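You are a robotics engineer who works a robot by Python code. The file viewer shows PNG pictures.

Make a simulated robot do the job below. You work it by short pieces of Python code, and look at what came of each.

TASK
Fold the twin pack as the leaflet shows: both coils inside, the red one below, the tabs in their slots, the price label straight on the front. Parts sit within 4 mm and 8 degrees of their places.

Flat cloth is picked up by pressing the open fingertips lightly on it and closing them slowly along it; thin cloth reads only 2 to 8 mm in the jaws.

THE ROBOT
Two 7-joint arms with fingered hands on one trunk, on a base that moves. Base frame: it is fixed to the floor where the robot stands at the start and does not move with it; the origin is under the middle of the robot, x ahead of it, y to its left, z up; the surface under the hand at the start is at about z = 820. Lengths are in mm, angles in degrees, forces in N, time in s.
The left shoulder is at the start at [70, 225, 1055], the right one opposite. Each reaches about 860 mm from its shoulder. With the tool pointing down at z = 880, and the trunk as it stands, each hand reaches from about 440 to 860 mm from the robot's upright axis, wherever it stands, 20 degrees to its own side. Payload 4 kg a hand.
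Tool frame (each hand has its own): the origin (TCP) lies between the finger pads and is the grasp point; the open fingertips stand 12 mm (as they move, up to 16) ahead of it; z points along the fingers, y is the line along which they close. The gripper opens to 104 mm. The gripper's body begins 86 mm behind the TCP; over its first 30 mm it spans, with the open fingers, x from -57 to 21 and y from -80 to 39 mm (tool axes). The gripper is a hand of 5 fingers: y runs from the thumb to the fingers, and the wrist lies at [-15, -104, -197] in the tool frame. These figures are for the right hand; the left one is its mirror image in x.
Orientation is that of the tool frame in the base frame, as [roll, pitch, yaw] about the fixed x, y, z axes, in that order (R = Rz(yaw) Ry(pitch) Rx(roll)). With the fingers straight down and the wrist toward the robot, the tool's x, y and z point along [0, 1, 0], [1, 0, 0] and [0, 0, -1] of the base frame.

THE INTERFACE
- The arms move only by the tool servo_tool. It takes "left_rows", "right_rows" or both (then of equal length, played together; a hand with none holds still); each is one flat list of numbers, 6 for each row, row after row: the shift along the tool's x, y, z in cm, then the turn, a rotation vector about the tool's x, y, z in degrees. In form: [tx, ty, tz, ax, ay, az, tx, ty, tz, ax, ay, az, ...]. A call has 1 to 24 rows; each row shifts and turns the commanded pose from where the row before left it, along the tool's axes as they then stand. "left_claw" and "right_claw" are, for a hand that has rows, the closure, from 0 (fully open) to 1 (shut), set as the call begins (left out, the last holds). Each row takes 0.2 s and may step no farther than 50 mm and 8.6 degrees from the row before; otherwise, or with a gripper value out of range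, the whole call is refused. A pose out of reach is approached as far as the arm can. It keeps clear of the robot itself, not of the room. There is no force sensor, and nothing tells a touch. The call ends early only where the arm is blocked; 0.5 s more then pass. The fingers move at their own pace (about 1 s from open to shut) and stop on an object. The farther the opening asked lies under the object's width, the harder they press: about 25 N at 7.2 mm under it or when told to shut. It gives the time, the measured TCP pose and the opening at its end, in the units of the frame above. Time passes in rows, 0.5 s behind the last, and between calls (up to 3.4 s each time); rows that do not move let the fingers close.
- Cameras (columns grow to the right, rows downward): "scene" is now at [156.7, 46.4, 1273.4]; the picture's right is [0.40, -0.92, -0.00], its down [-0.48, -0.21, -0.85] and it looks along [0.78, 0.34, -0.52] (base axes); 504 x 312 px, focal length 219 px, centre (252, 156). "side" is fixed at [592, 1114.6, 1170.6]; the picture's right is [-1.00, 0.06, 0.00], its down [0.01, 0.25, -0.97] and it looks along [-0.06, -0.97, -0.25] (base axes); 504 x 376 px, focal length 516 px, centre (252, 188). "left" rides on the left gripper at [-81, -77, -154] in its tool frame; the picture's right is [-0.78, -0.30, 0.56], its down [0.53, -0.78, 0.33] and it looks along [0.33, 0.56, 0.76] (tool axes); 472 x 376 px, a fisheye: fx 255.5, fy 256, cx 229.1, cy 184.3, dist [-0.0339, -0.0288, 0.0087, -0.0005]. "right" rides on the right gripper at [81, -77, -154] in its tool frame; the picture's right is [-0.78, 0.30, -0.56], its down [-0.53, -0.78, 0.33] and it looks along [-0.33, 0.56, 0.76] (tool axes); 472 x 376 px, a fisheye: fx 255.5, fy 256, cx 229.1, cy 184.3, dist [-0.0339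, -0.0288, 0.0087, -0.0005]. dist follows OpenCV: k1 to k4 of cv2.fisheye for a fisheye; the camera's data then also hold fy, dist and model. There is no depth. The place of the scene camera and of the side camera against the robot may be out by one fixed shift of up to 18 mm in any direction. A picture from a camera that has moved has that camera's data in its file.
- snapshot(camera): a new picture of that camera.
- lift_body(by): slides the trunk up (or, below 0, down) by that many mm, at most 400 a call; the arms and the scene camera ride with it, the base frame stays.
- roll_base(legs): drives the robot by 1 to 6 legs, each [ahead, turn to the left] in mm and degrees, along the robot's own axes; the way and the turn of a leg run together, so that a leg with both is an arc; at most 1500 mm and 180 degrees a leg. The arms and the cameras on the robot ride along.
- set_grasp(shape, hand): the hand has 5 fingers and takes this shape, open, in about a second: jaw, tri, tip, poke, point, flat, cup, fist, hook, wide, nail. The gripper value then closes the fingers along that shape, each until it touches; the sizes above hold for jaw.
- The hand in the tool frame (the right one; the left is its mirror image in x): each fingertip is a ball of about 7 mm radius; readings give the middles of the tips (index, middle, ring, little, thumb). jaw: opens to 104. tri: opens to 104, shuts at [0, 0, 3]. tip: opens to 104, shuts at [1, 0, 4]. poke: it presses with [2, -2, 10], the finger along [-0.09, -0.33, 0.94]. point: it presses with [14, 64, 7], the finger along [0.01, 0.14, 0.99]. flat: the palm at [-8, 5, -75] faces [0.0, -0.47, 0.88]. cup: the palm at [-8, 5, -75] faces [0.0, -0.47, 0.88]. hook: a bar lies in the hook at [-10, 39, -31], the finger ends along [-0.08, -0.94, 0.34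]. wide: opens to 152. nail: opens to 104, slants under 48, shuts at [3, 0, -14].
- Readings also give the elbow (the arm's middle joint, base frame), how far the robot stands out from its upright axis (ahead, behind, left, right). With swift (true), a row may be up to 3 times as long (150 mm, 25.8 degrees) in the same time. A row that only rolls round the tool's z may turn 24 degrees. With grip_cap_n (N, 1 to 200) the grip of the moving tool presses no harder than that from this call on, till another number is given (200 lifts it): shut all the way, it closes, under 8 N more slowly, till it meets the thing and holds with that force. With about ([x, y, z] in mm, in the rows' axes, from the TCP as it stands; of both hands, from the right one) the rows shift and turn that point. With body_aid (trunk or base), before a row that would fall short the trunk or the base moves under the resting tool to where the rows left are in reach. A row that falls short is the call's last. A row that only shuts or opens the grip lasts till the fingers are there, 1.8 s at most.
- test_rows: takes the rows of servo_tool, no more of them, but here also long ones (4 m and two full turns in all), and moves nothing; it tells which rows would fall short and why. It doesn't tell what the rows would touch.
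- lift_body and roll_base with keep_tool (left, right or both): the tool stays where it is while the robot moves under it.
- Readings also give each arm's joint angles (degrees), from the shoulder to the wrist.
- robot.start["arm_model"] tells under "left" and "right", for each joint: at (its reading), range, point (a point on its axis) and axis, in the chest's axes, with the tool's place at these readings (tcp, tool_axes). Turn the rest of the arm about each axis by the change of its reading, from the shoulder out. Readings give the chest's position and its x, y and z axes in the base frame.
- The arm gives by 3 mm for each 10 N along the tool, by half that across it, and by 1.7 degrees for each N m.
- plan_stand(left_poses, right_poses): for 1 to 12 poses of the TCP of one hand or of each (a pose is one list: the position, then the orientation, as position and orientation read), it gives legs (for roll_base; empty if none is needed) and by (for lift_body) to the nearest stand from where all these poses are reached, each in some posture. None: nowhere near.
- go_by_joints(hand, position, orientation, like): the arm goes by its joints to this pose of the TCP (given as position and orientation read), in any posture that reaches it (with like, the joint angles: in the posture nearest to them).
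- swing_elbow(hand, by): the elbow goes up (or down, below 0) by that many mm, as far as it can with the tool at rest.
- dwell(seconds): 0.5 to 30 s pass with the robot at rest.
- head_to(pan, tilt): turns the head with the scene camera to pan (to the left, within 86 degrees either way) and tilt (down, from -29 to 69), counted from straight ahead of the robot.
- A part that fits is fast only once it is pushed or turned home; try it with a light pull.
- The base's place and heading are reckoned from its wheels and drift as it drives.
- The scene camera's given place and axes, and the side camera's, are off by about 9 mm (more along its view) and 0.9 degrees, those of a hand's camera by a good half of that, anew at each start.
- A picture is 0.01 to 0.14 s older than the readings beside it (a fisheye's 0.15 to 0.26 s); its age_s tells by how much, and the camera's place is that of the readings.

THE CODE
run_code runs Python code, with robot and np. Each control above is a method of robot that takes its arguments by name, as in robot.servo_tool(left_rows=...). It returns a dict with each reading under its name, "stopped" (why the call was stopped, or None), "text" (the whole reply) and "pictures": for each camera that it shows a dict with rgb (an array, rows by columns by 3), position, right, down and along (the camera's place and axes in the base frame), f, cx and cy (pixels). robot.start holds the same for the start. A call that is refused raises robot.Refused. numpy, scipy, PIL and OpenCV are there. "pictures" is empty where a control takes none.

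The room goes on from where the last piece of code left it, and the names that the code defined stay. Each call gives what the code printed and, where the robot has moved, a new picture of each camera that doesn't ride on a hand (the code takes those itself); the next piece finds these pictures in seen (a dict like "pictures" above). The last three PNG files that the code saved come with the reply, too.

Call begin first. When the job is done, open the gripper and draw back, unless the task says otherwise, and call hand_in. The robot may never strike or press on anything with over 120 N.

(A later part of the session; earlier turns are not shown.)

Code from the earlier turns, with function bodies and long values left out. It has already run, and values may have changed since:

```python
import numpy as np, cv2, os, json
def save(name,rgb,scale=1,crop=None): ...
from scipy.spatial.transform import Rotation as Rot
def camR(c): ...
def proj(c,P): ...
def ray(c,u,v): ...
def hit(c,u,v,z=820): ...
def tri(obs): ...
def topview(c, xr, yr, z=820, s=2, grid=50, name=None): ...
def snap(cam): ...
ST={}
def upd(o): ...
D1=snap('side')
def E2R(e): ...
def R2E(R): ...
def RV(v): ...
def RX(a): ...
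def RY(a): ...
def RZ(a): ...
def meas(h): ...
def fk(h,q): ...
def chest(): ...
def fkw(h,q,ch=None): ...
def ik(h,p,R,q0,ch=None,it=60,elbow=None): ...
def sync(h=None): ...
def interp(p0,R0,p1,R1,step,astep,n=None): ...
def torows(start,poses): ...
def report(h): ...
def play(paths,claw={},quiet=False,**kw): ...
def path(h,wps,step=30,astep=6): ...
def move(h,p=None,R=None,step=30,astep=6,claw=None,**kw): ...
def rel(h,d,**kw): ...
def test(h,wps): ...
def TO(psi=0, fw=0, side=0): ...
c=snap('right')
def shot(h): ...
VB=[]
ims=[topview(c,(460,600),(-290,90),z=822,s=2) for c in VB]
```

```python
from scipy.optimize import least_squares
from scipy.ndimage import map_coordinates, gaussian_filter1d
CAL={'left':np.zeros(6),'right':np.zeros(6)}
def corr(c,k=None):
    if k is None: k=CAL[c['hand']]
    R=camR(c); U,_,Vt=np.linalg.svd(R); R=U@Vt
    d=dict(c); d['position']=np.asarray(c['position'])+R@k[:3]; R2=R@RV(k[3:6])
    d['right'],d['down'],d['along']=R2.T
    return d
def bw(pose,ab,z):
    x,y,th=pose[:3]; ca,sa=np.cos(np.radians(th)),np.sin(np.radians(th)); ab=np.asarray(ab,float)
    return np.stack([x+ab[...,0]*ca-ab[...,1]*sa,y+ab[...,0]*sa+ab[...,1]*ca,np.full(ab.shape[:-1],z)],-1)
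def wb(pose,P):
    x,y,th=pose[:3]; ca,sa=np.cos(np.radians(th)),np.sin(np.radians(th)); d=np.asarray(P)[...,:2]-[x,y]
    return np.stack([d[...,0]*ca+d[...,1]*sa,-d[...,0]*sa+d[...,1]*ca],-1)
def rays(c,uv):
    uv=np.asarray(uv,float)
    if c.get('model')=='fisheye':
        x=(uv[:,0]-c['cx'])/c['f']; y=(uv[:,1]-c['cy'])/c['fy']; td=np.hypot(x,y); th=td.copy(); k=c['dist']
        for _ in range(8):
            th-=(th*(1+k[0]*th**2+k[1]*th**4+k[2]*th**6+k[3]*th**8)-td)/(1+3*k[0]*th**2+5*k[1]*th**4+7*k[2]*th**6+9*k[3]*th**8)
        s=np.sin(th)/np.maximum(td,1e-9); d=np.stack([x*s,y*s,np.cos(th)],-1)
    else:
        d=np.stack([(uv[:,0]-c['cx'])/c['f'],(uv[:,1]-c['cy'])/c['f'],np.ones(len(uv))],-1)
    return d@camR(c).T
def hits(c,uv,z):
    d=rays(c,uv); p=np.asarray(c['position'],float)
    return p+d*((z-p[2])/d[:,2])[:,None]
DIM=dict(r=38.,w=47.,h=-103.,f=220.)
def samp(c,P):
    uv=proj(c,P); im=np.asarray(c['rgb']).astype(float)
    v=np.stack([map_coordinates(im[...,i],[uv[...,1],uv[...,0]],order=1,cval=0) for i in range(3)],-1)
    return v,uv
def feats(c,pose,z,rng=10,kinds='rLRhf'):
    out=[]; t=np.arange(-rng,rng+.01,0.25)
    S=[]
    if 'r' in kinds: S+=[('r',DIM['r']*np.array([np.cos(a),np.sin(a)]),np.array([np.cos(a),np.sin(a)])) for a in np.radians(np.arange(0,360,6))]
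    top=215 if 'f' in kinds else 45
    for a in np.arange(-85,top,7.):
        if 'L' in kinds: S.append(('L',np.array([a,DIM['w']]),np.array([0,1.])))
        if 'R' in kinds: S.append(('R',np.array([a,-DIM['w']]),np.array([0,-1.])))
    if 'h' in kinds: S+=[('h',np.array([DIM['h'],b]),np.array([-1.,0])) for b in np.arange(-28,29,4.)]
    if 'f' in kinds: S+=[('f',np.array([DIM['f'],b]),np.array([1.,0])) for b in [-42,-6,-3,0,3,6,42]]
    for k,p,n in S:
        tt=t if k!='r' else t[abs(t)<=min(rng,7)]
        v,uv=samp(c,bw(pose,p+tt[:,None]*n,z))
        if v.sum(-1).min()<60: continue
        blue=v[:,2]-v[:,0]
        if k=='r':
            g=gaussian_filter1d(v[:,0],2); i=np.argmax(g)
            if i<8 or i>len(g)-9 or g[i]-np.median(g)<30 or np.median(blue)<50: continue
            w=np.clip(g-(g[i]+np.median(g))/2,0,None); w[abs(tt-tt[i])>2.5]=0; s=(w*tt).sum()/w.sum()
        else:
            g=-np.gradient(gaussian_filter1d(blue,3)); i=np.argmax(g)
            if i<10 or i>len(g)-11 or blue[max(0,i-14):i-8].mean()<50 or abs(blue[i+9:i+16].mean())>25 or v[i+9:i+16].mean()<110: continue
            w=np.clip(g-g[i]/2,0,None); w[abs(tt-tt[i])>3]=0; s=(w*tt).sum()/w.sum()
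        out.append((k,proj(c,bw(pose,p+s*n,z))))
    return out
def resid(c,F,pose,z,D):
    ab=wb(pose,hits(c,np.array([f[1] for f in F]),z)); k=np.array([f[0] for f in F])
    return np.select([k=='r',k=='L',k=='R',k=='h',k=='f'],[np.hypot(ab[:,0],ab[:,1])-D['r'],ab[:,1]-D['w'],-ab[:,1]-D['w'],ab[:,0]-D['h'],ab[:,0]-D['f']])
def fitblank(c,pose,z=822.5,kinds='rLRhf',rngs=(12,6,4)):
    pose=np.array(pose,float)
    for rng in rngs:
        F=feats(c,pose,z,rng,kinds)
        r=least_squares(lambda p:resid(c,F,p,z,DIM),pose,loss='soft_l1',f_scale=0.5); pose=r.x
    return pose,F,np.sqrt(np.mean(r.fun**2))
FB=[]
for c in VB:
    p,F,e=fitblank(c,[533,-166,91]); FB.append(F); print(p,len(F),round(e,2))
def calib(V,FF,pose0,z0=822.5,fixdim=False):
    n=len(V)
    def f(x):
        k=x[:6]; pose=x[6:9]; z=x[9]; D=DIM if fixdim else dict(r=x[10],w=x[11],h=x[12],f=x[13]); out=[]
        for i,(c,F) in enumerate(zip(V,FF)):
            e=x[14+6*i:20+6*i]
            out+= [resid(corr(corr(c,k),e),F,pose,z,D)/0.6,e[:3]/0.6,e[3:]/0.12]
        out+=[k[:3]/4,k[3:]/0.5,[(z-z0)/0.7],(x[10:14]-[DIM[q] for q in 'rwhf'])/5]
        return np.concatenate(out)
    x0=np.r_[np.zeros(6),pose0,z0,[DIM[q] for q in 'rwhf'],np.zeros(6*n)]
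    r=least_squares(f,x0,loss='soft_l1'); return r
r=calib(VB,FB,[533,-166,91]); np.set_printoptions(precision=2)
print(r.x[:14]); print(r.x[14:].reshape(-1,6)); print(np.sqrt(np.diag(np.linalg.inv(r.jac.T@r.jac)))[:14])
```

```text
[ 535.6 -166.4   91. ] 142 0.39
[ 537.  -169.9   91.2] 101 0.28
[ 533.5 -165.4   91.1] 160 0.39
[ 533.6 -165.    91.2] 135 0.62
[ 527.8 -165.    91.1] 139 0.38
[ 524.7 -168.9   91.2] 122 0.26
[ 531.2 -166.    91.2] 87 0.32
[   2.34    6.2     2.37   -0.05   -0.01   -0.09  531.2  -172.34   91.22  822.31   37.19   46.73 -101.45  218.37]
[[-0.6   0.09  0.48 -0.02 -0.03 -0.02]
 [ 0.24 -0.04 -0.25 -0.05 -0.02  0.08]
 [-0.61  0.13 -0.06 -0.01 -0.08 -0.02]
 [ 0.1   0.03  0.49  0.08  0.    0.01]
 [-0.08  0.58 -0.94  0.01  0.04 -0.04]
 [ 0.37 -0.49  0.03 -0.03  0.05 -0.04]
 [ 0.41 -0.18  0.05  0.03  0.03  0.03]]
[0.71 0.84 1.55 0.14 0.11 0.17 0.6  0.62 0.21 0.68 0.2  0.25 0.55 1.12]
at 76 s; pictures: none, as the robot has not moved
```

```python
CAL['right']=r.x[:6].copy(); DIM=dict(r=37.2,w=46.7,h=-101.5,f=218.4); BP=r.x[6:9].copy()
np.set_printoptions(precision=1)
def segd(P,a,b):
    d=b-a; t=np.clip((P-a)@d/(d@d),0,1); return np.linalg.norm(P-a-t[:,None]*d,axis=1)
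def boxd(P,lo,hi): return np.linalg.norm(np.maximum(np.maximum(np.array(lo)-P,P-np.array(hi)),0),axis=1)
ENVOFF=np.zeros(3)
def envd(P):
    P=P-ENVOFF; Q=P.copy(); Q[:,0]-=0.03*P[:,1]
    T=np.array([[378,820],[526,1095],[562,820.]]); X=Q[:,[0,2]]
    d2=np.min([segd(X,T[i],T[(i+1)%3]) for i in range(3)],0)
    ins=np.all([ (T[(i+1)%3]-T[i])[0]*(X-T[i])[:,1]-(T[(i+1)%3]-T[i])[1]*(X-T[i])[:,0]<0 for i in range(3)],0); d2[ins]=0
    dy=np.maximum(np.maximum(78-Q[:,1],Q[:,1]-510),0)
    return dict(leaf=np.hypot(d2,dy),wall=785-Q[:,0],table=boxd(Q,[266,-287,795],[790,790,821]),disp=boxd(Q,[385,520,820],[540,650,902]))
def spheres(h,q,ch=None):
    P,R,pts,_=fkw(h,q,ch); s=1 if h=='right' else -1; S=[]
    for t in np.linspace(0.2,1,5): S.append((pts[1]+(pts[3]-pts[1])*t,60,'upper'))
    for t in np.linspace(0,1,8): S.append((pts[3]+(pts[5]-pts[3])*t,50-10*t,'fore'))
    for v,rr,n in [([-15,-104,-197],42,'wrist'),([-15,-70,-155],42,'wrist'),([-17,-35,-115],42,'palm'),([-17,5,-85],38,'palm'),([81,-77,-154],28,'cam'),([85,-90,-172],28,'cam'),([40,-95,-185],18,'cam'),([0,-40,-55],22,'thumb'),([-15,45,-55],28,'fing')]:
        S.append((P+R@(np.array(v)*[s,1,1]),rr,n))
    return S
def clear(h,q,ch=None):
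    S=spheres(h,q,ch); P=np.array([s[0] for s in S]); rr=np.array([s[1] for s in S])
    return {k:(int((d-rr).min()),S[int((d-rr).argmin())][2]) for k,d in envd(P).items()}
def sim(h,poses,q=None,ch=None,every=1,elbow=None,show=True):
    q=np.array(ST[h+'_joint angles'] if q is None else q); worst={}; em=0
    for p,R in poses[::every]:
        q,e=ik(h,np.array(p,float),R,q,ch,elbow=elbow); em=max(em,e)
        for k,v in clear(h,q,ch).items():
            if k not in worst or v[0]<worst[k][0]: worst[k]=v
    if show: print(h,'q',q,'ikerr',round(em,1),'elbow',fkw(h,q,ch)[2][3],worst)
    return q
def cl(h): print(h,clear(h,ST[h+'_joint angles']))
move('right',[520,-450,1020],TO(10)); cl('right')
PL=[([520,-60,1200],TO(-30)),([540,-110,930],TO(-30)),([560,-130,900],TO(-70)),([540,-100,890],TO(-5)),([580,-120,900],TO(-30,-15)),([480,-130,890],TO(-40,20)),([560,-150,960],TO(-95))]
for i in range(len(PL)): sim('left',path('left',PL[:i+1]))
```

```text
right p [ 520.8 -451.  1017.6] err [ 0.8 -1.  -2.4] rot [ 0.1 -0.2 -0.1] w 97.5 q [ 34.1  80.5 -25.5 101.7  80.  -63.4   6.7] el [ 122.9 -548.1 1158.4] stop None
right {'leaf': (448, 'cam'), 'wall': (176, 'fing'), 'table': (278, 'fing'), 'disp': (850, 'upper')}
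left q [  85.5    4.4  -48.2   93.2   55.6 -106.1   40.2] ikerr 0.1 elbow [ 400.3  235.9 1192.6] {'leaf': (104, 'upper'), 'wall': (169, 'fing'), 'table': (299, 'upper'), 'disp': (241, 'upper')}
left q [ 59.9   5.5 -67.5  90.7  33.5 -79.8  42.8] ikerr 0.1 elbow [ 359.7  238.9 1046.4] {'leaf': (54, 'fore'), 'wall': (166, 'fing'), 'table': (136, 'fing'), 'disp': (241, 'upper')}
left q [ 62.9   4.  -67.6  71.6  64.7 -62.3 -11.7] ikerr 0.1 elbow [ 367.8  230.3 1061.4] {'leaf': (0, 'fore'), 'wall': (161, 'fing'), 'table': (106, 'fing'), 'disp': (241, 'upper')}
left q [ 55.4   1.3 -70.2  87.7  18.8 -90.   66.1] ikerr 0.1 elbow [ 345.8  213.9 1023.3] {'leaf': (0, 'fore'), 'wall': (158, 'fing'), 'table': (96, 'fing'), 'disp': (241, 'upper')}
left q [ 65.3  -6.2 -65.1  60.9  44.3 -80.3  28.6] ikerr 0.1 elbow [ 370.   171.7 1076.9] {'leaf': (0, 'fore'), 'wall': (115, 'fing'), 'table': (92, 'fing'), 'disp': (241, 'upper')}
left q [ 45.   14.  -73.8 107.4   8.9 -61.3  47.5] ikerr 0.1 elbow [303.8 287.  979.7] {'leaf': (0, 'fore'), 'wall': (115, 'fing'), 'table': (85, 'thumb'), 'disp': (201, 'upper')}
left q [ 77.2  -1.7 -75.5  56.1  95.8 -66.8 -43.8] ikerr 0.1 elbow [ 392.4  196.4 1137.6] {'leaf': (0, 'fore'), 'wall': (115, 'fing'), 'table': (85, 'thumb'), 'disp': (199, 'upper')}
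at 81 s; pictures: scene, side
```

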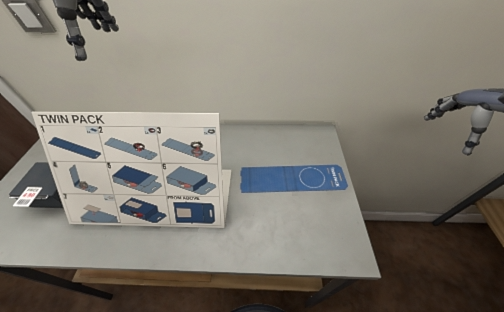

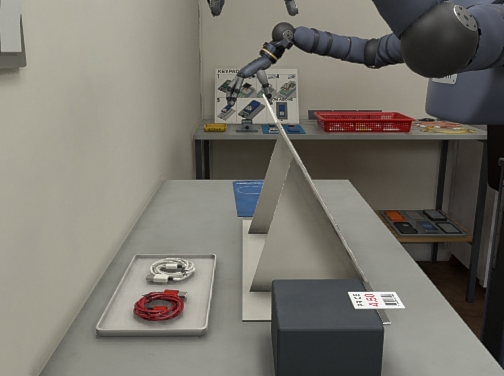

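```python
PL=[([500,-120,1000],TO(20,15)),([490,-5,960],TO(30,22)),([470,0,890],TO(25,15))]
for i in range(len(PL)): sim('right',path('right',PL[:i+1]))
test('right',PL)
```

```text
right q [ 41.8  43.5 -44.  132.   31.5 -79.8  43.5] ikerr 0.0 elbow [ 247.  -441.4 1029.3] {'leaf': (174, 'fing'), 'wall': (179, 'fing'), 'table': (199, 'upper'), 'disp': (616, 'cam')}
right q [ 38.1  29.9 -55.7 127.2  14.2 -71.1  42.5] ikerr 0.0 elbow [ 260.8 -374.4  980.6] {'leaf': (57, 'fing'), 'wall': (179, 'fing'), 'table': (121, 'upper'), 'disp': (514, 'fing')}
right q [ 32.5  26.5 -60.2 122.9   6.7 -74.6  46.4] ikerr 0.0 elbow [ 241.6 -356.1  955.1] {'leaf': (51, 'fing'), 'wall': (179, 'fing'), 'table': (89, 'thumb'), 'disp': (483, 'cam')}
every row is in reach
right fingertips at the last pose, as now bent (base frame): [[519.0, 28.0, 901.0], [528.0, 14.0, 900.0], [535.0, -2.0, 904.0], [534.0, -19.0, 922.0], [419.0, -25.0, 872.0]]
at 84 s; pictures: scene, side
```

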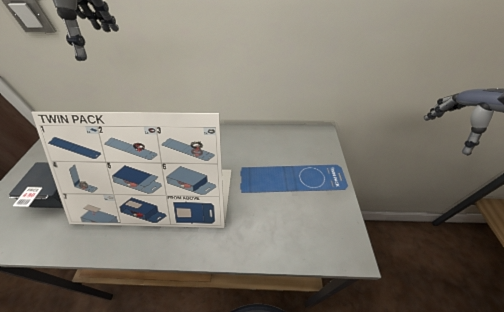

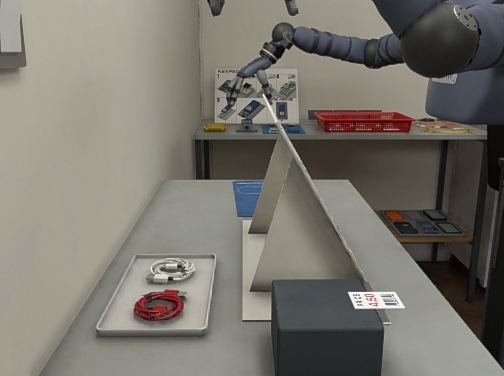

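```python
def planeview(c,o,ex,ey,W,Hh,s):
    u,v=np.meshgrid(np.arange(0,W,1/s),np.arange(0,Hh,1/s)); P=np.array(o,float)+u[...,None]*np.array(ex)+v[...,None]*np.array(ey)
    uv=proj(c,P).astype(np.float32)
    return cv2.remap(np.asarray(c['rgb']).astype(np.uint8),uv[...,0],uv[...,1],cv2.INTER_CUBIC)
move('right',*PL[0]); move('right',*PL[1]); LF=[shot('right')]; cl('right')
move('right',*PL[2]); LF.append(shot('right')); cl('right')
ex=np.array([-0.03,-1,0]); ey=-np.array([0.474,-0.014,0.881])
for n,c in zip('ab',LF): save(n+'.png',planeview(corr(c),[541,520,1095],ex,ey,460,330,2.6))
save('c.png',LF[1]['rgb'],2)
```

```text
right p [ 500.3 -120.2 1000.2] err [ 0.3 -0.2  0.2] rot [-0.1  0.1  0.1] w 97.5 q [ 42.   43.5 -44.3 132.   31.4 -79.9  43.6] el [ 245.4 -442.5 1029.5] stop None
right p [491.1  -5.9 957.7] err [ 1.1 -0.9 -2.3] rot [-0.2  0.1  0.1] w 97.5 q [ 37.7  29.6 -55.2 126.9  14.3 -71.   41.7] el [ 258.6 -371.7  980.8] stop None
right {'leaf': (57, 'fing'), 'wall': (239, 'fing'), 'table': (119, 'upper'), 'disp': (513, 'fing')}
right p [470.6   0.1 888.9] err [ 0.6  0.1 -1.1] rot [-0.1 -0.4 -0.1] w 97.5 q [ 31.9  26.2 -59.8 122.8   6.2 -74.4  46. ] el [ 240.2 -352.2  953.9] stop None
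right {'leaf': (51, 'fing'), 'wall': (253, 'fing'), 'table': (88, 'thumb'), 'disp': (482, 'cam')}
at 94 s; pictures: scene, side, a.png, b.png, c.png
```

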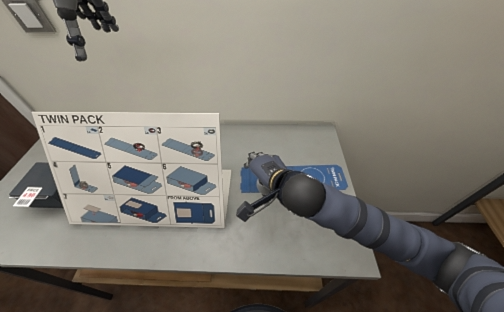

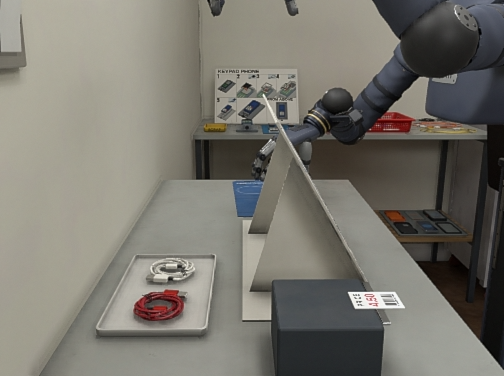

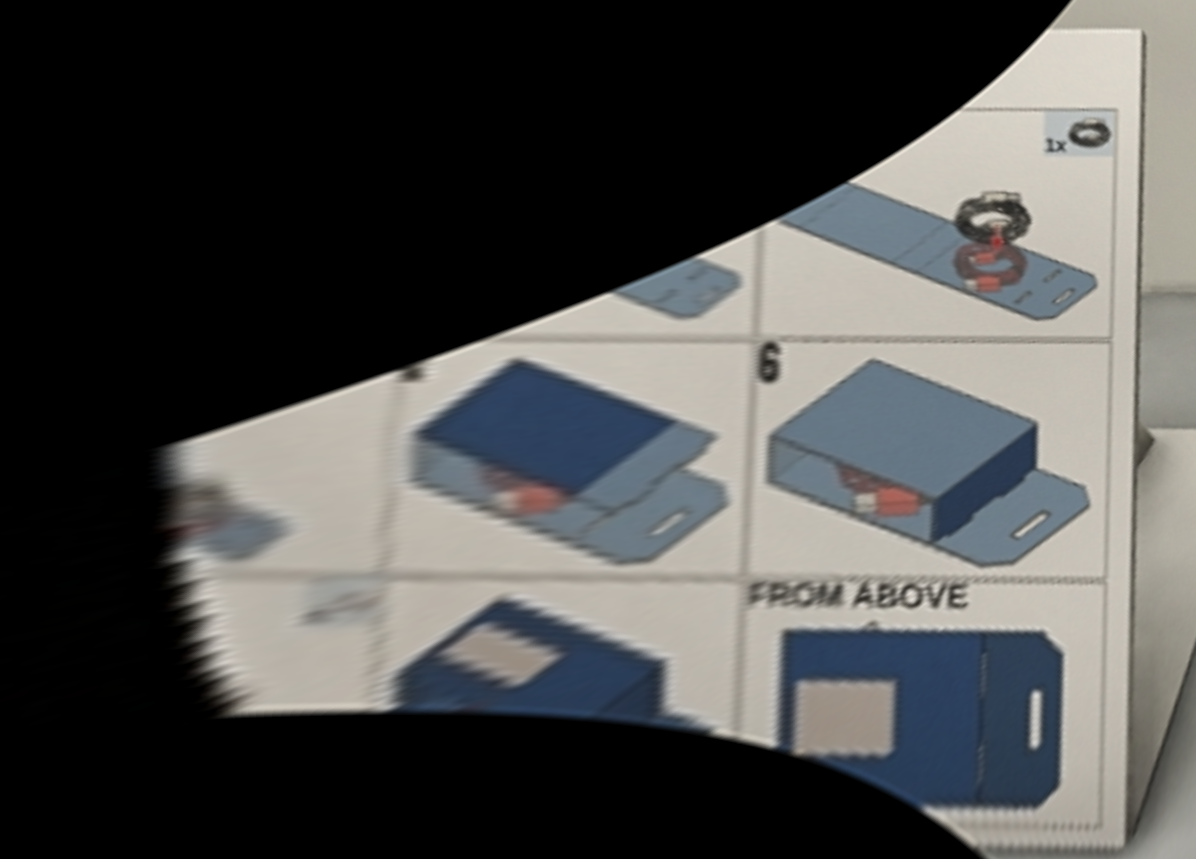

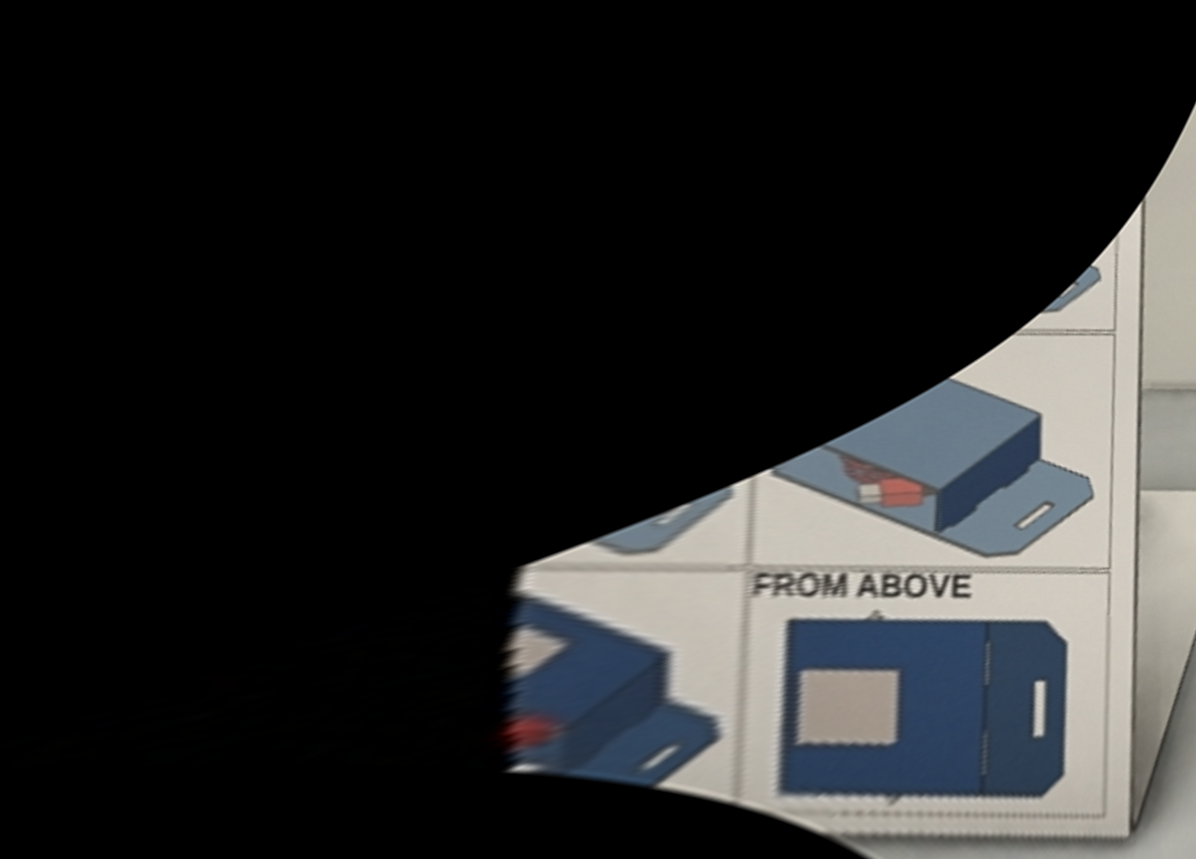

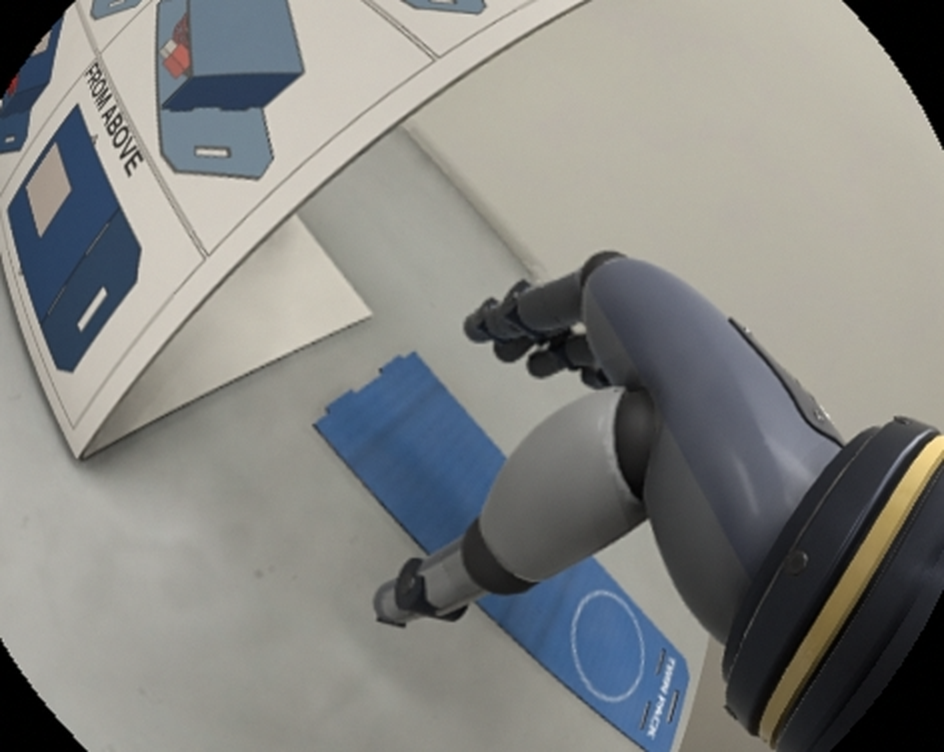

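```python
move('right',[500,-150,1000],TO(20,10),quiet=True); move('right',[470,-330,1080],TO(0,10))
def TT(psi,roll=0,fw=0): return TO(psi,fw)@RY(roll)
def stand(x,y,hd,z): return np.array([x,y,z],float),RZ(hd)
res=[]
q0=np.array([90,20,-80,70,60,-50,0.])
for by in (0,120,240):
  for hd in (-30,-50,-70):
    for cz in (1280,1380):
      for psi,roll in [(30,0),(45,0),(60,0),(45,12),(-60,0)]:
        ch=stand(0,by,hd,cz); best=None
        for el in (-120,-40,40):
            m=999; q=q0; qs=[]
            for p in ([697,465,836],[695,352,836]):
                q,e=ik('left',np.array(p,float),TT(psi,roll),q,ch,elbow=cz+el,it=40)
                P,R,_,_=fkw('left',q,ch); e=np.linalg.norm(P-p)+3*np.degrees(Rot.from_matrix(R@TT(psi,roll).T).magnitude())
                c_=clear('left',q,ch); m=min(m,c_['leaf'][0],c_['wall'][0]) if e<3 else -99; qs.append(q)
                if m<0: break
            if best is None or m>best[0]: best=(m,el,qs[0])
        res.append((best[0],by,hd,cz,psi,roll,best[1],best[2]))
res.sort(key=lambda t:-t[0])
for t in res[:30]: print(t)
print(TT(45,12)@[-15,-104,-197])
```

```text
right p [ 470.5 -331.9 1077.6] err [ 0.5 -1.9 -2.4] rot [0.2 0.  0.1] w 97.5 q [ 31.9  81.5 -17.  132.5  61.3 -72.8  47. ] el [ 120.  -548.9 1166.3] stop None
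(32, 120, -70, 1380, 45, 12, -40, array([ -8.7,  78.7, -97.4,  54.8,  67.1, -11.6, 137.2]))
(32, 240, -70, 1380, 60, 0, -40, array([  44.9,   82.5, -140. ,   71.6,   58.7,  -25.1,  165.7]))
(29, 240, -70, 1280, 45, 12, 40, array([  44.9,  103.8, -118.6,   87.2,   57. ,  -41.7,  127.7]))
(27, 120, -70, 1280, 45, 12, 40, array([  55. ,  104.5, -143.9,   74.5,   59.6,  -22.2,  124.9]))
(24, 120, -70, 1380, 60, 0, -40, array([-19.6,  79. , -85.3,  56.3,  60.4, -10.6, 160.6]))
(21, 240, -70, 1280, 60, 0, 40, array([  50.8,  105.9, -123.8,   89. ,   55.2,  -40.9,  146.6]))
(19, 120, -70, 1280, 60, 0, 40, array([  57.4,  106.4, -146.1,   75.7,   58. ,  -20.8,  144. ]))
(12, 0, -50, 1380, 45, 12, -120, array([  37.3,   69.1, -146.2,   38.9,  115.8,   -9.8,   84.8]))
(9, 0, -50, 1380, 60, 0, -120, array([  35.6,   70.7, -143.4,   40.8,  116.6,   -8.1,  101.4]))
(8, 0, -50, 1280, 45, 12, 40, array([  31.3,   94. , -106.1,   63.1,   69.1,  -25.6,   98.8]))
(7, 120, -50, 1280, 45, 12, 40, array([ 18.8,  94.5, -79. ,  79.6,  54.9, -45.7, 111.4]))
(5, 0, -50, 1280, 60, 0, 40, array([  30.3,   94.9, -107.4,   64.3,   71. ,  -22.7,  117.3]))
(4, 120, -70, 1380, 45, 0, 40, array([-57.7,  73.5, -33.9,  58.1,  19.7, -13.9, 171.5]))
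(3, 240, -50, 1280, 45, 12, -40, array([ 47.2,  87.2, -93.1,  86.6,  50.5, -65.4, 114.5]))
(3, 240, -70, 1280, 45, 0, 40, array([  59. ,  110. , -131.2,   91.6,   38.3,  -36.7,  144.6]))
(2, 120, -50, 1280, 60, 0, 40, array([ 16.9,  95.9, -79.7,  81.3,  55.6, -42.6, 131.8]))
(2, 120, -50, 1380, 45, 12, -120, array([-11.2,  74. , -40.4,  60.8,  44.8, -46.4, 105. ]))
(2, 240, -50, 1380, 45, 12, -120, array([ 11.6,  70.8, -56.6,  68.9,  41.1, -61.7, 111.8]))
(1, 240, -50, 1280, 60, 0, -40, array([  52.6,   89. , -100.2,   88.9,   50.9,  -63.2,  134.6]))
(0, 240, -30, 1380, 45, 12, -120, array([  62.1,   46.3, -114.8,   55.8,   54.3,  -59.5,  110.6]))
(-2, 120, -50, 1380, 60, 0, -120, array([-16. ,  75.2, -38.1,  62.9,  46. , -44.1, 125.2]))
(-2, 240, -30, 1280, -60, 0, -120, array([ 22.9,  67.8, -41. ,  62.5, 114.7, -43.9, -64.6]))
(-2, 240, -50, 1380, 60, 0, -120, array([  3.2,  71.2, -47.5,  71.5,  40.1, -61.1, 130.4]))
(-2, 240, -50, 1380, -60, 0, -120, array([ 14.6,  75. , -86.3,  44.9,  28.7,  40.4,  56.4]))
(-2, 240, -70, 1280, -60, 0, -40, array([  97.3,  125.8, -146.4,   57.7,   -8.3,   44.2,   73.8]))
(-2, 240, -70, 1380, -60, 0, 40, array([-32.7,  67.5, -67.4,  31. ,  61.3,  58.5,  48.6]))
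(-3, 240, -30, 1380, 60, 0, -120, array([  60.2,   49.4, -110.9,   59.6,   51.8,  -59.9,  129.9]))
(-4, 240, -30, 1280, 45, 12, -40, array([  81.8,   55.8, -126. ,   75.4,   57.5,  -67.6,  111.6]))
(-5, 0, -50, 1380, 45, 0, -120, array([  19.4,   74.9, -117.7,   42.6,   21.8,   -3.2,  172. ]))
(-5, 120, -30, 1380, 45, 12, -120, array([  53.6,   57.1, -105.1,   52.8,   50.7,  -50.5,  101.6]))
[ -34.2 -112.9  189.6]
at 100 s; pictures: scene, side
```

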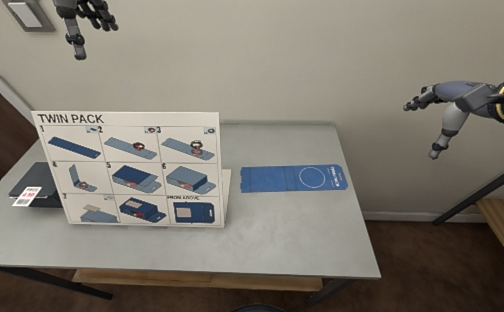

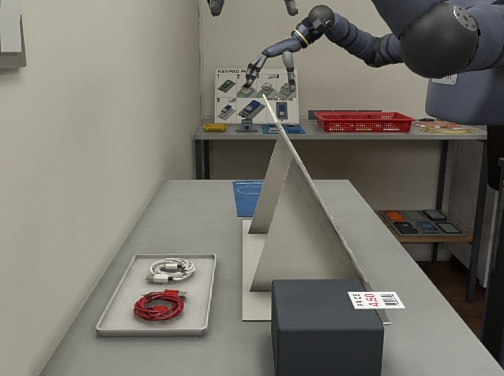

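```python
res=[]
q0=np.array([60,70,-40,70,60,-50,0.])
for by in (0,100,200,300):
  for hd in (50,70):
    for cz in (1280,1380):
      for psi,roll in [(50,0),(60,0),(75,0),(90,0),(50,12),(60,12),(75,12)]:
        ch=stand(0,by,hd,cz); best=None
        for el in (-120,-40,40):
            m=999; q=q0; qs=[]
            for p in ([697,465,836],[695,352,836]):
                q,e=ik('right',np.array(p,float),TT(psi,roll),q,ch,elbow=cz+el,it=40)
                P,R,_,_=fkw('right',q,ch); e=np.linalg.norm(P-p)+3*np.degrees(Rot.from_matrix(R@TT(psi,roll).T).magnitude())
                c_=clear('right',q,ch); m=min(m,c_['leaf'][0],c_['wall'][0]) if e<3 else -99; qs.append((q,c_['leaf'],c_['wall']))
                if m<0: break
            if best is None or m>best[0]: best=(m,el,qs[0])
        res.append((best[0],by,hd,cz,psi,roll,best[1],best[2]))
res.sort(key=lambda t:-t[0])
for t in res[:30]: print(t)
```

```text
(28, 300, 50, 1280, 60, 12, -40, (array([  81.2,   57.7, -129.5,   66.7,  164. ,  -16.1,  -53.8]), (34, 'cam'), (29, 'fing')))
(24, 100, 70, 1280, 50, 12, -40, (array([  80.5,   60.4, -130.8,   62.1,  121.2,   -6.7,   10.3]), (26, 'cam'), (25, 'fing')))
(24, 200, 50, 1280, 50, 12, -40, (array([  83.3,   42.6, -134.9,   60.1,  143.4,   -8.2,  -13.5]), (26, 'cam'), (25, 'fing')))
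(24, 200, 70, 1380, 50, 12, -120, (array([ 37.1,  64.2, -84.5,  55.5, 149.1,  -6.8, -38.8]), (26, 'cam'), (25, 'fing')))
(24, 300, 50, 1280, 50, 12, -40, (array([  80.6,   59.9, -126.9,   72.5,  126.4,   -8.2,  -10.3]), (26, 'cam'), (25, 'fing')))
(24, 300, 70, 1280, 50, 12, 40, (array([ 15. ,  89.5, -65.7,  82.1,  -9.3,   4.7, 122. ]), (25, 'cam'), (25, 'fing')))
(24, 300, 70, 1380, 50, 12, -120, (array([  0.3,  70.3, -44.7,  63.3, 152.2,  -9.6, -53.7]), (26, 'cam'), (25, 'fing')))
(13, 100, 70, 1280, 75, 0, -40, (array([  80.9,   58.3, -131.4,   57.7,  155.9,  -14. ,  -49.7]), (13, 'cam'), (46, 'palm')))
(13, 200, 70, 1380, 75, 0, -120, (array([ 42.7,  63. , -90.9,  52. , 160.2, -14.9, -74.1]), (13, 'cam'), (46, 'palm')))
(13, 300, 50, 1280, 75, 0, -40, (array([  81.2,   58. , -126.6,   69.2,  145.5,  -15.7,  -55.2]), (13, 'cam'), (46, 'palm')))
(13, 300, 70, 1280, 75, 0, -40, (array([ 16.6,  88.4, -63.9,  79.6, 153.9, -13.3, -68.9]), (13, 'cam'), (46, 'palm')))
(13, 300, 70, 1380, 75, 0, -120, (array([  7. ,  70.7, -51.1,  60.9, 152.1, -17.1, -78.9]), (13, 'cam'), (46, 'palm')))
(6, 100, 70, 1280, 60, 12, -120, (array([ 43.4,  61.5, -64.3,  56.1,  99.9, -28.3,  -7.7]), (6, 'upper'), (29, 'fing')))
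(5, 100, 70, 1280, 90, 0, -120, (array([ 48.5,  58. , -67. ,  47.6, 115.2, -38.7, -53.8]), (5, 'upper'), (41, 'wrist')))
(5, 100, 70, 1280, 75, 12, -120, (array([ 49.5,  57.5, -70.1,  43.4, 124.2, -38.5, -42.6]), (5, 'upper'), (28, 'palm')))
(1, 200, 50, 1280, 90, 0, -120, (array([ 61.6,  42.4, -83.4,  44.5, 118.7, -40.9, -59.3]), (1, 'fore'), (41, 'wrist')))
(0, 100, 70, 1280, 60, 0, -120, (array([ 42.7,  61.8, -63.2,  64.4,  65.8, -30.6,  18.3]), (0, 'cam'), (39, 'fing')))
(0, 100, 70, 1380, 60, 0, -120, (array([  59.3,   47.9, -115.9,   41.1,  136.8,   -6.7,  -22.3]), (0, 'cam'), (39, 'fing')))
(0, 200, 50, 1280, 60, 0, -40, (array([  84. ,   42. , -133. ,   62.8,   97. ,  -10.2,   17.3]), (0, 'cam'), (39, 'fing')))
(0, 200, 50, 1280, 75, 12, -120, (array([ 62.3,  41.4, -86.6,  39.5, 128.1, -41.2, -48.2]), (0, 'fore'), (28, 'palm')))
(0, 200, 50, 1380, 60, 0, -120, (array([  65.8,   31.6, -126.9,   38.6,  156.3,   -8.8,  -43.1]), (0, 'cam'), (39, 'fing')))
(0, 200, 70, 1280, 60, 0, -40, (array([  66.6,   77.6, -108.7,   78.6,   65.1,  -13.3,   36.3]), (0, 'cam'), (39, 'fing')))
(0, 200, 70, 1280, 90, 0, -120, (array([ 17.2,  68.7, -35.2,  64.1, 109.7, -39.1, -53.9]), (5, 'upper'), (41, 'wrist')))
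(0, 200, 70, 1280, 75, 12, -120, (array([ 18.6,  68.5, -37.8,  60.2, 117.3, -38.9, -42.3]), (5, 'upper'), (28, 'palm')))
(0, 200, 70, 1380, 60, 0, -120, (array([ 40.8,  64.6, -88. ,  59.7,  78.2,  -6. ,  18.4]), (0, 'cam'), (39, 'fing')))
(0, 300, 50, 1280, 60, 0, -40, (array([  80.7,   59.8, -124.4,   76. ,   80.6,  -11.3,   19.8]), (0, 'cam'), (39, 'fing')))
(0, 300, 50, 1380, 60, 0, -120, (array([  59.3,   50.1, -110.1,   56.6,  116. ,   -6.2,  -20.8]), (0, 'cam'), (39, 'fing')))
(0, 300, 70, 1280, 60, 0, -40, (array([ 17.3,  89.7, -65.7,  86. ,  65.5,  -5.5,  32. ]), (0, 'cam'), (39, 'fing')))
(0, 300, 70, 1380, 60, 0, -120, (array([ 20.5,  74.7, -74. ,  68.3,  49.9,   1.4,  44. ]), (0, 'cam'), (39, 'fing')))
(-3, 200, 50, 1280, 75, 0, -120, (array([ 59.6,  46.3, -82.2,  55.5,  98.2, -31.7, -27.4]), (0, 'fore'), (46, 'palm')))
at 100 s; pictures: none, as the robot has not moved
```

```python
move('right',[480,-300,1150],TO(10,10))
upd(robot.lift_body(by=125)); sync(); print(ST['chest position'],ST['stands out']); cl('left'); cl('right')
o=upd(robot.roll_base(legs=[[0,90],[150,0],[0,-20]])); print(o['text']); sync()
upd(robot.head_to(pan=-55,tilt=50))
```

```text
right p [ 480.5 -300.4 1147.3] err [ 0.5 -0.4 -2.7] rot [ 0.1  0.2 -0.2] w 97.5 q [ 52.6  68.  -19.5 126.6  70.4 -88.5  34.3] el [ 183.7 -529.2 1141.3] stop None
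[0.4, -0.1, 1330.5] [629.0, 270.0, 516.0, 609.0]
left {'leaf': (241, 'upper'), 'wall': (168, 'fing'), 'table': (424, 'upper'), 'disp': (359, 'upper')}
right {'leaf': (428, 'fing'), 'wall': (230, 'fing'), 'table': (440, 'upper'), 'disp': (887, 'cam')}
t: 112.9
left_position: [-66.6, 761.7, 1354.6]
left_orientation: [-180.0, -0.1, 159.5]
left_gripper_width: 103.7
left_shape: jaw
left_fingertips: [[-5.8, 57.6, 2.6], [11.3, 59.3, 4.2], [28.1, 60.1, 1.0], [42.8, 56.9, -18.4], [-0.4, -59.4, 2.5]]
left_joint angles: [80.7, 41.4, -31.4, 99.8, 58.2, -115.3, 33.4]
left_elbow: [-296.0, 601.2, 1303.6]
right_position: [450.9, 493.3, 1272.8]
right_orientation: [169.9, 0.0, 169.7]
right_gripper_width: 97.5
right_shape: jaw
right_fingertips: [[5.7, 57.0, 3.3], [-10.3, 59.2, 4.3], [-28.2, 58.7, 1.0], [-42.4, 55.7, -19.3], [-0.5, -60.0, 0.9]]
right_joint angles: [51.9, 68.6, -19.3, 126.7, 70.6, -87.3, 33.9]
right_elbow: [561.7, 133.1, 1266.0]
trunk travel left (down, up): [-825.0, 115.0]
robot x, y, heading: [1.7, 149.8, 69.5]
stands out: [628.0, 270.0, 516.0, 609.0]
chest position: [1.3, 147.7, 1329.7]
chest axes: [[0.3481, 0.9375, -0.0004], [-0.9375, 0.3481, 0.0002], [0.0004, 0.0003, 1.0]]
head pan, tilt: [0.1, 50.1]
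at 115 s; pictures: scene, side
```

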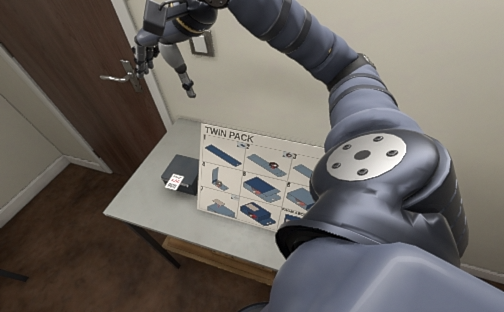

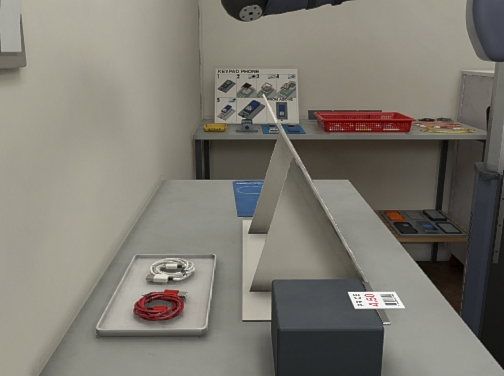

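```python
c=shot('right'); save('a.png',c['rgb'],2); LB0=c
PL=[([670,400,1180],TT(75,0)),([690,400,1000],TT(75,3)),([697,465,900],TT(70,5)),([697,465,836],TT(70,5))]
for i in range(len(PL)): sim('right',path('right',PL[:i+1]))
test('right',PL)
```

```text
right q [ 28.7 102.  -30.8  97.3 103.6 -50.2  -5.6] ikerr 0.0 elbow [ 536.3    9.4 1389.3] {'leaf': (123, 'upper'), 'wall': (71, 'palm'), 'table': (386, 'fing'), 'disp': (342, 'fing')}
right q [ 22.5  88.8 -45.2  85.8 105.6 -31.7 -18.3] ikerr 0.0 elbow [ 552.5   39.6 1315.9] {'leaf': (61, 'cam'), 'wall': (46, 'palm'), 'table': (205, 'fing'), 'disp': (211, 'fing')}
right q [ 29.   66.6 -45.7  66.3  91.1 -33.5 -15.2] ikerr 0.0 elbow [ 543.3  108.2 1210.3] {'leaf': (31, 'cam'), 'wall': (39, 'palm'), 'table': (104, 'fing'), 'disp': (150, 'thumb')}
right q [ 27.6  57.9 -44.4  54.4  95.7 -30.7 -27.3] ikerr 0.0 elbow [ 526.   133.  1170.7] {'leaf': (7, 'fore'), 'wall': (39, 'palm'), 'table': (40, 'fing'), 'disp': (123, 'cam')}
every row is in reach
right fingertips at the last pose, as now bent (base frame): [[710.0, 521.0, 834.0], [726.0, 517.0, 831.0], [743.0, 511.0, 834.0], [757.0, 503.0, 851.0], [676.0, 409.0, 835.0]]
at 120 s; pictures: scene, side, a.png
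```

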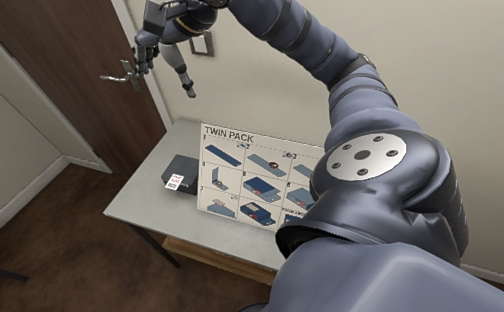

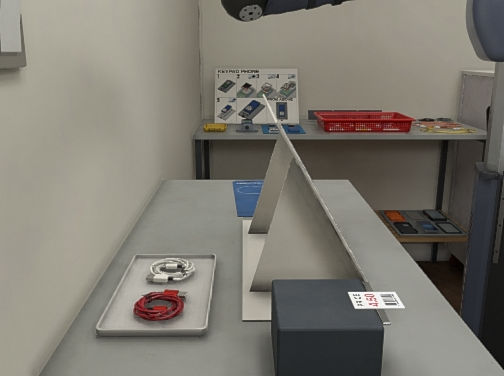

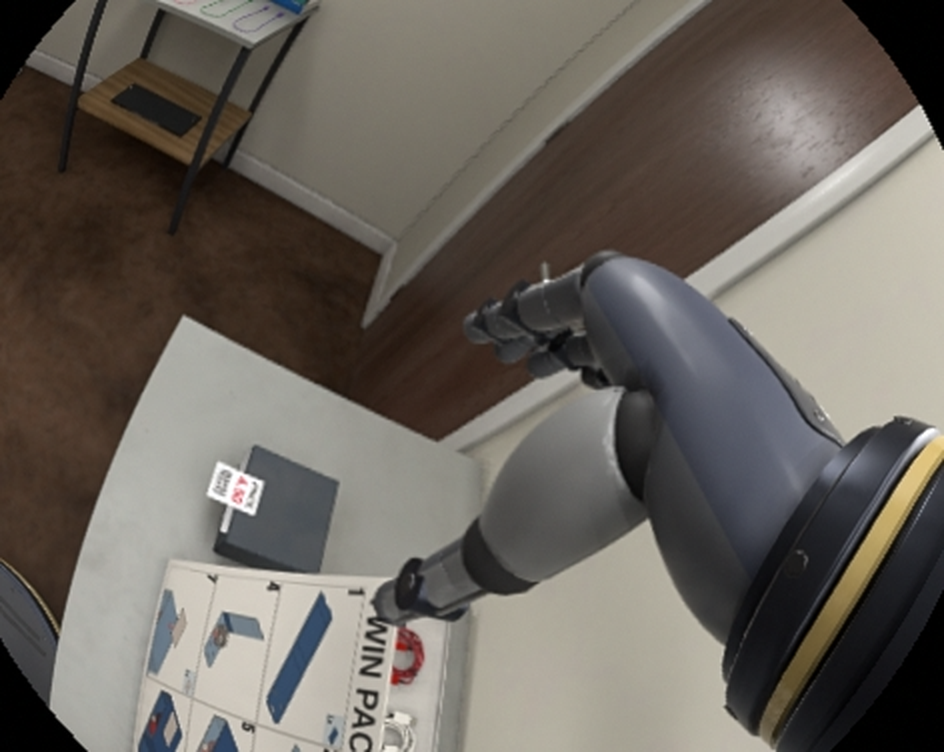

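```python
move('right',[660,400,1180],TT(75,0)); T1=shot('right'); cl('right')
move('right',[685,370,1000],TT(75,3),step=20); T2=shot('right'); cl('right')
save('a.png',T1['rgb'],2); save('b.png',T2['rgb'],2)
topview(corr(T2),(600,820),(270,580),z=830,s=3.5,name='c.png')
```

```text
right p [ 661.   399.7 1179.8] err [ 1.  -0.3 -0.2] rot [0.3 0.1 0.3] w 97.5 q [ 31.4 102.5 -33.5  99.3 103.2 -49.7  -4.5] el [ 534.7    5.1 1389.3] stop None
right {'leaf': (158, 'thumb'), 'wall': (80, 'palm'), 'table': (386, 'fing'), 'disp': (340, 'fing')}
right p [ 685.2  369.8 1000.1] err [ 0.2 -0.2  0.1] rot [0.1 0.1 0.4] w 97.5 q [ 27.1  94.6 -56.2  89.3 115.4 -26.4 -25.3] el [ 548.7   22.4 1343.8] stop None
right {'leaf': (58, 'cam'), 'wall': (51, 'palm'), 'table': (204, 'fing'), 'disp': (219, 'fing')}
at 129 s; pictures: scene, side, a.png, b.png, c.png
```

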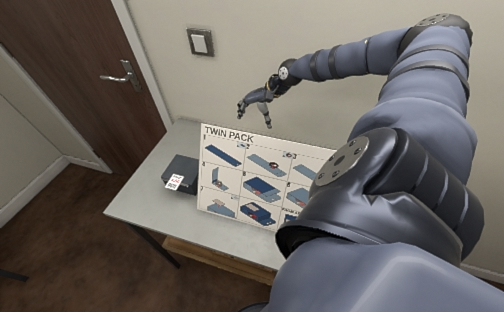

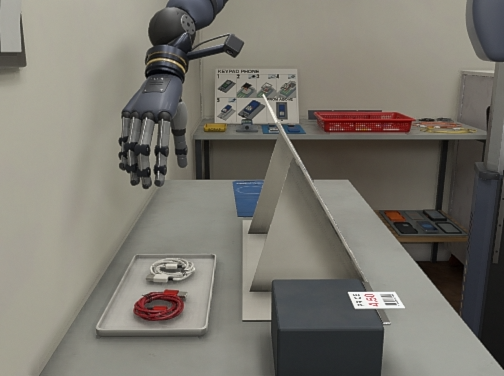

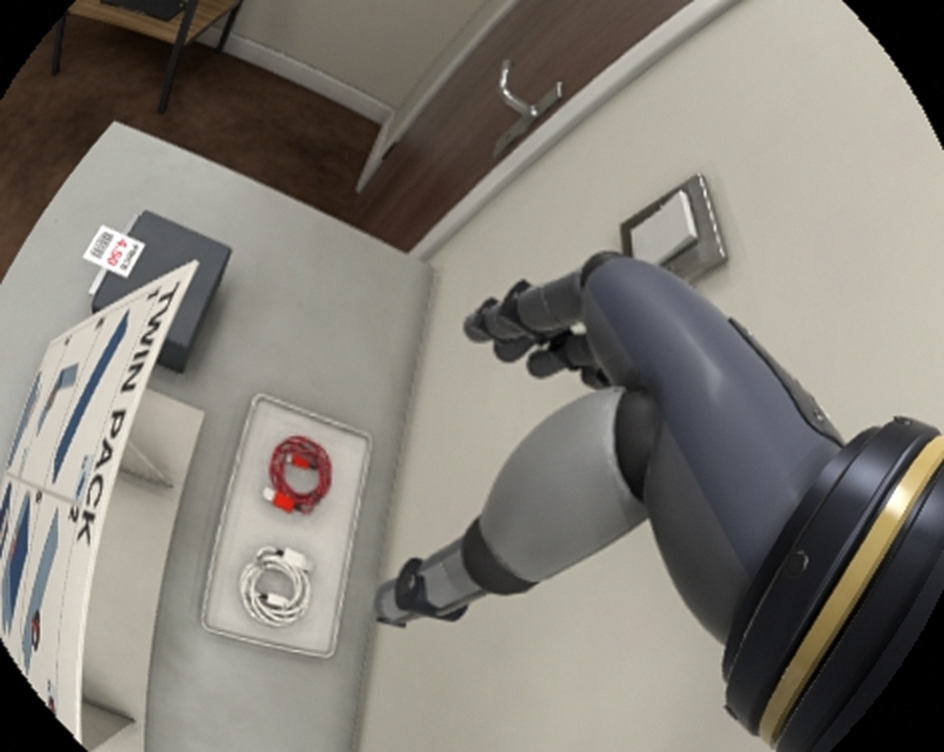

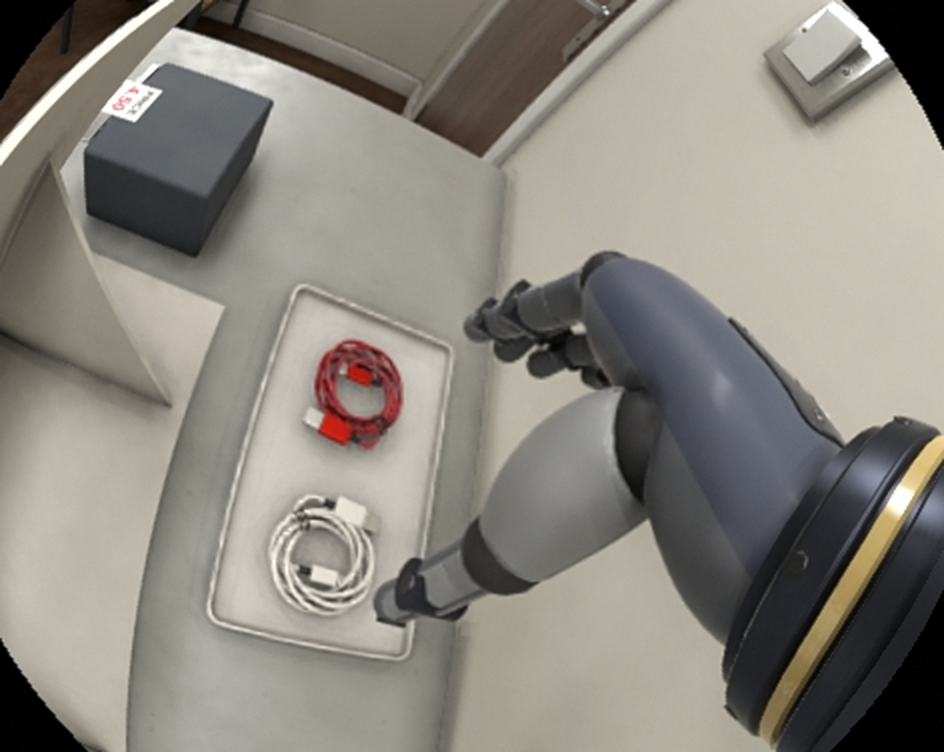

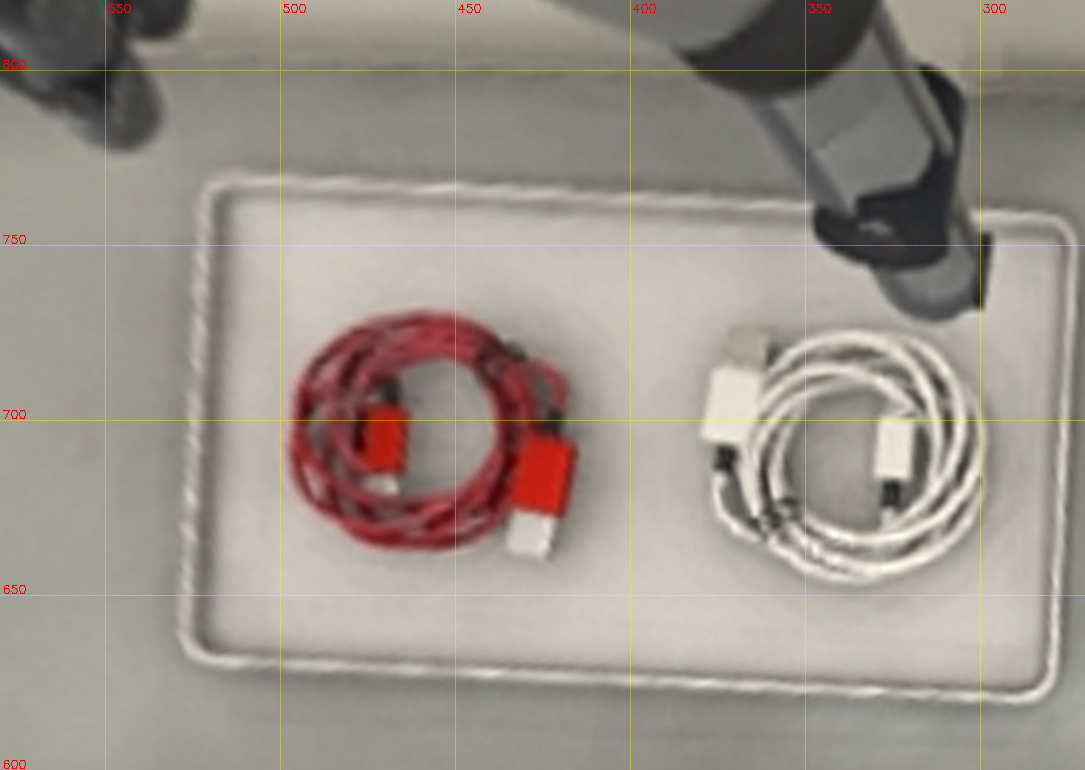

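```python
print('TLcorner',tri([(corr(T1),196/2,262/2),(corr(LB0),395/2,577/2),(D1,263,94)][:2]))
print('top edge pts',hit(corr(T1),110/2,500/2,1088),hit(corr(T1),80/2,700/2,1088),hit(corr(T1),196/2,262/2,1088))
print('tray corner',tri([(corr(T1),259/2,397/2),(corr(T2),299/2,287/2)]),tri([(corr(T1),331/2,655/2),(corr(T2),406/2,657/2)]))
print('red small plug',tri([(corr(T1),301/2,463/2),(corr(T2),359/2,375/2)]),'big',tri([(corr(T1),285/2,503/2),(corr(T2),335/2,430/2)]))
o=upd(robot.set_grasp(shape='tri',hand='right')); print(ST['right_fingertips'],ST['right_gripper_width'])
move('right',claw=0.12); move('right'); print(ST['right_fingertips'])
PL=[([695,455,930],TT(78,2)),([695,455,836],TT(78,2))]
for i in range(len(PL)): sim('right',path('right',PL[:i+1]))
sim('right',path('right',PL),elbow=1250)
```

```text
TLcorner (array([ 542.9,  495.3, 1077. ]), [[-0.4, 0.4], [0.3, -0.3]])
top edge pts [ 540.2  356.5 1088. ] [ 534.8  253.1 1088. ] [ 544.1  489.2 1088. ]
tray corner (array([634.8, 521.5, 833.3]), [[-0.4, -0.1], [0.6, 0.1]]) (array([756.2, 274.6, 831.3]), [[-0.0, -0.0], [0.0, 0.0]])
red small plug (array([693.6, 466.8, 835.9]), [[-0.2, -0.1], [0.3, 0.1]]) big (array([684.7, 422.5, 833.9]), [[-0.5, -0.2], [0.7, 0.2]])
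[[9.5, 56.5, 3.8], [-8.6, 58.4, 4.3], [-24.6, -7.2, -51.9], [-36.7, -8.3, -55.6], [-0.5, -60.0, 0.9]] 97.2
right p [685.5 369.9 999.9] err [ 0.5 -0.1 -0.1] rot [-0.1  0.1  0.3] w 92.1 q [ 27.1  94.6 -56.2  89.3 115.4 -26.4 -25.2] el [ 548.7   22.4 1343.8] stop None
right p [685.5 369.9 999.9] err [ 0.5 -0.1 -0.1] rot [-0.1  0.1  0.3] w 90.1 q [ 27.1  94.6 -56.2  89.3 115.4 -26.4 -25.2] el [ 548.7   22.4 1343.8] stop None
[[7.8, 51.7, 3.8], [-8.5, 52.7, 3.9], [-25.4, -7.4, -54.7], [-37.0, -8.1, -62.6], [-0.3, -52.6, 3.8]]
right q [ 33.2  72.1 -51.6  70.8  98.1 -34.6 -24.2] ikerr 0.0 elbow [ 551.9   96.3 1239.2] {'leaf': (34, 'cam'), 'wall': (45, 'palm'), 'table': (135, 'fing'), 'disp': (158, 'fing')}
right q [ 29.2  60.1 -49.8  54.8 104.6 -30.6 -40.2] ikerr 0.0 elbow [ 531.4  129.5 1180.9] {'leaf': (16, 'fore'), 'wall': (45, 'palm'), 'table': (41, 'fing'), 'disp': (135, 'cam')}
right q [  63.1   62.6 -112.9   54.8  164.   -17.9  -70. ] ikerr 2.7 elbow [ 554.   172.6 1246.8] {'leaf': (21, 'cam'), 'wall': (45, 'palm'), 'table': (40, 'fing'), 'disp': (135, 'cam')}
at 134 s; pictures: scene, side
```

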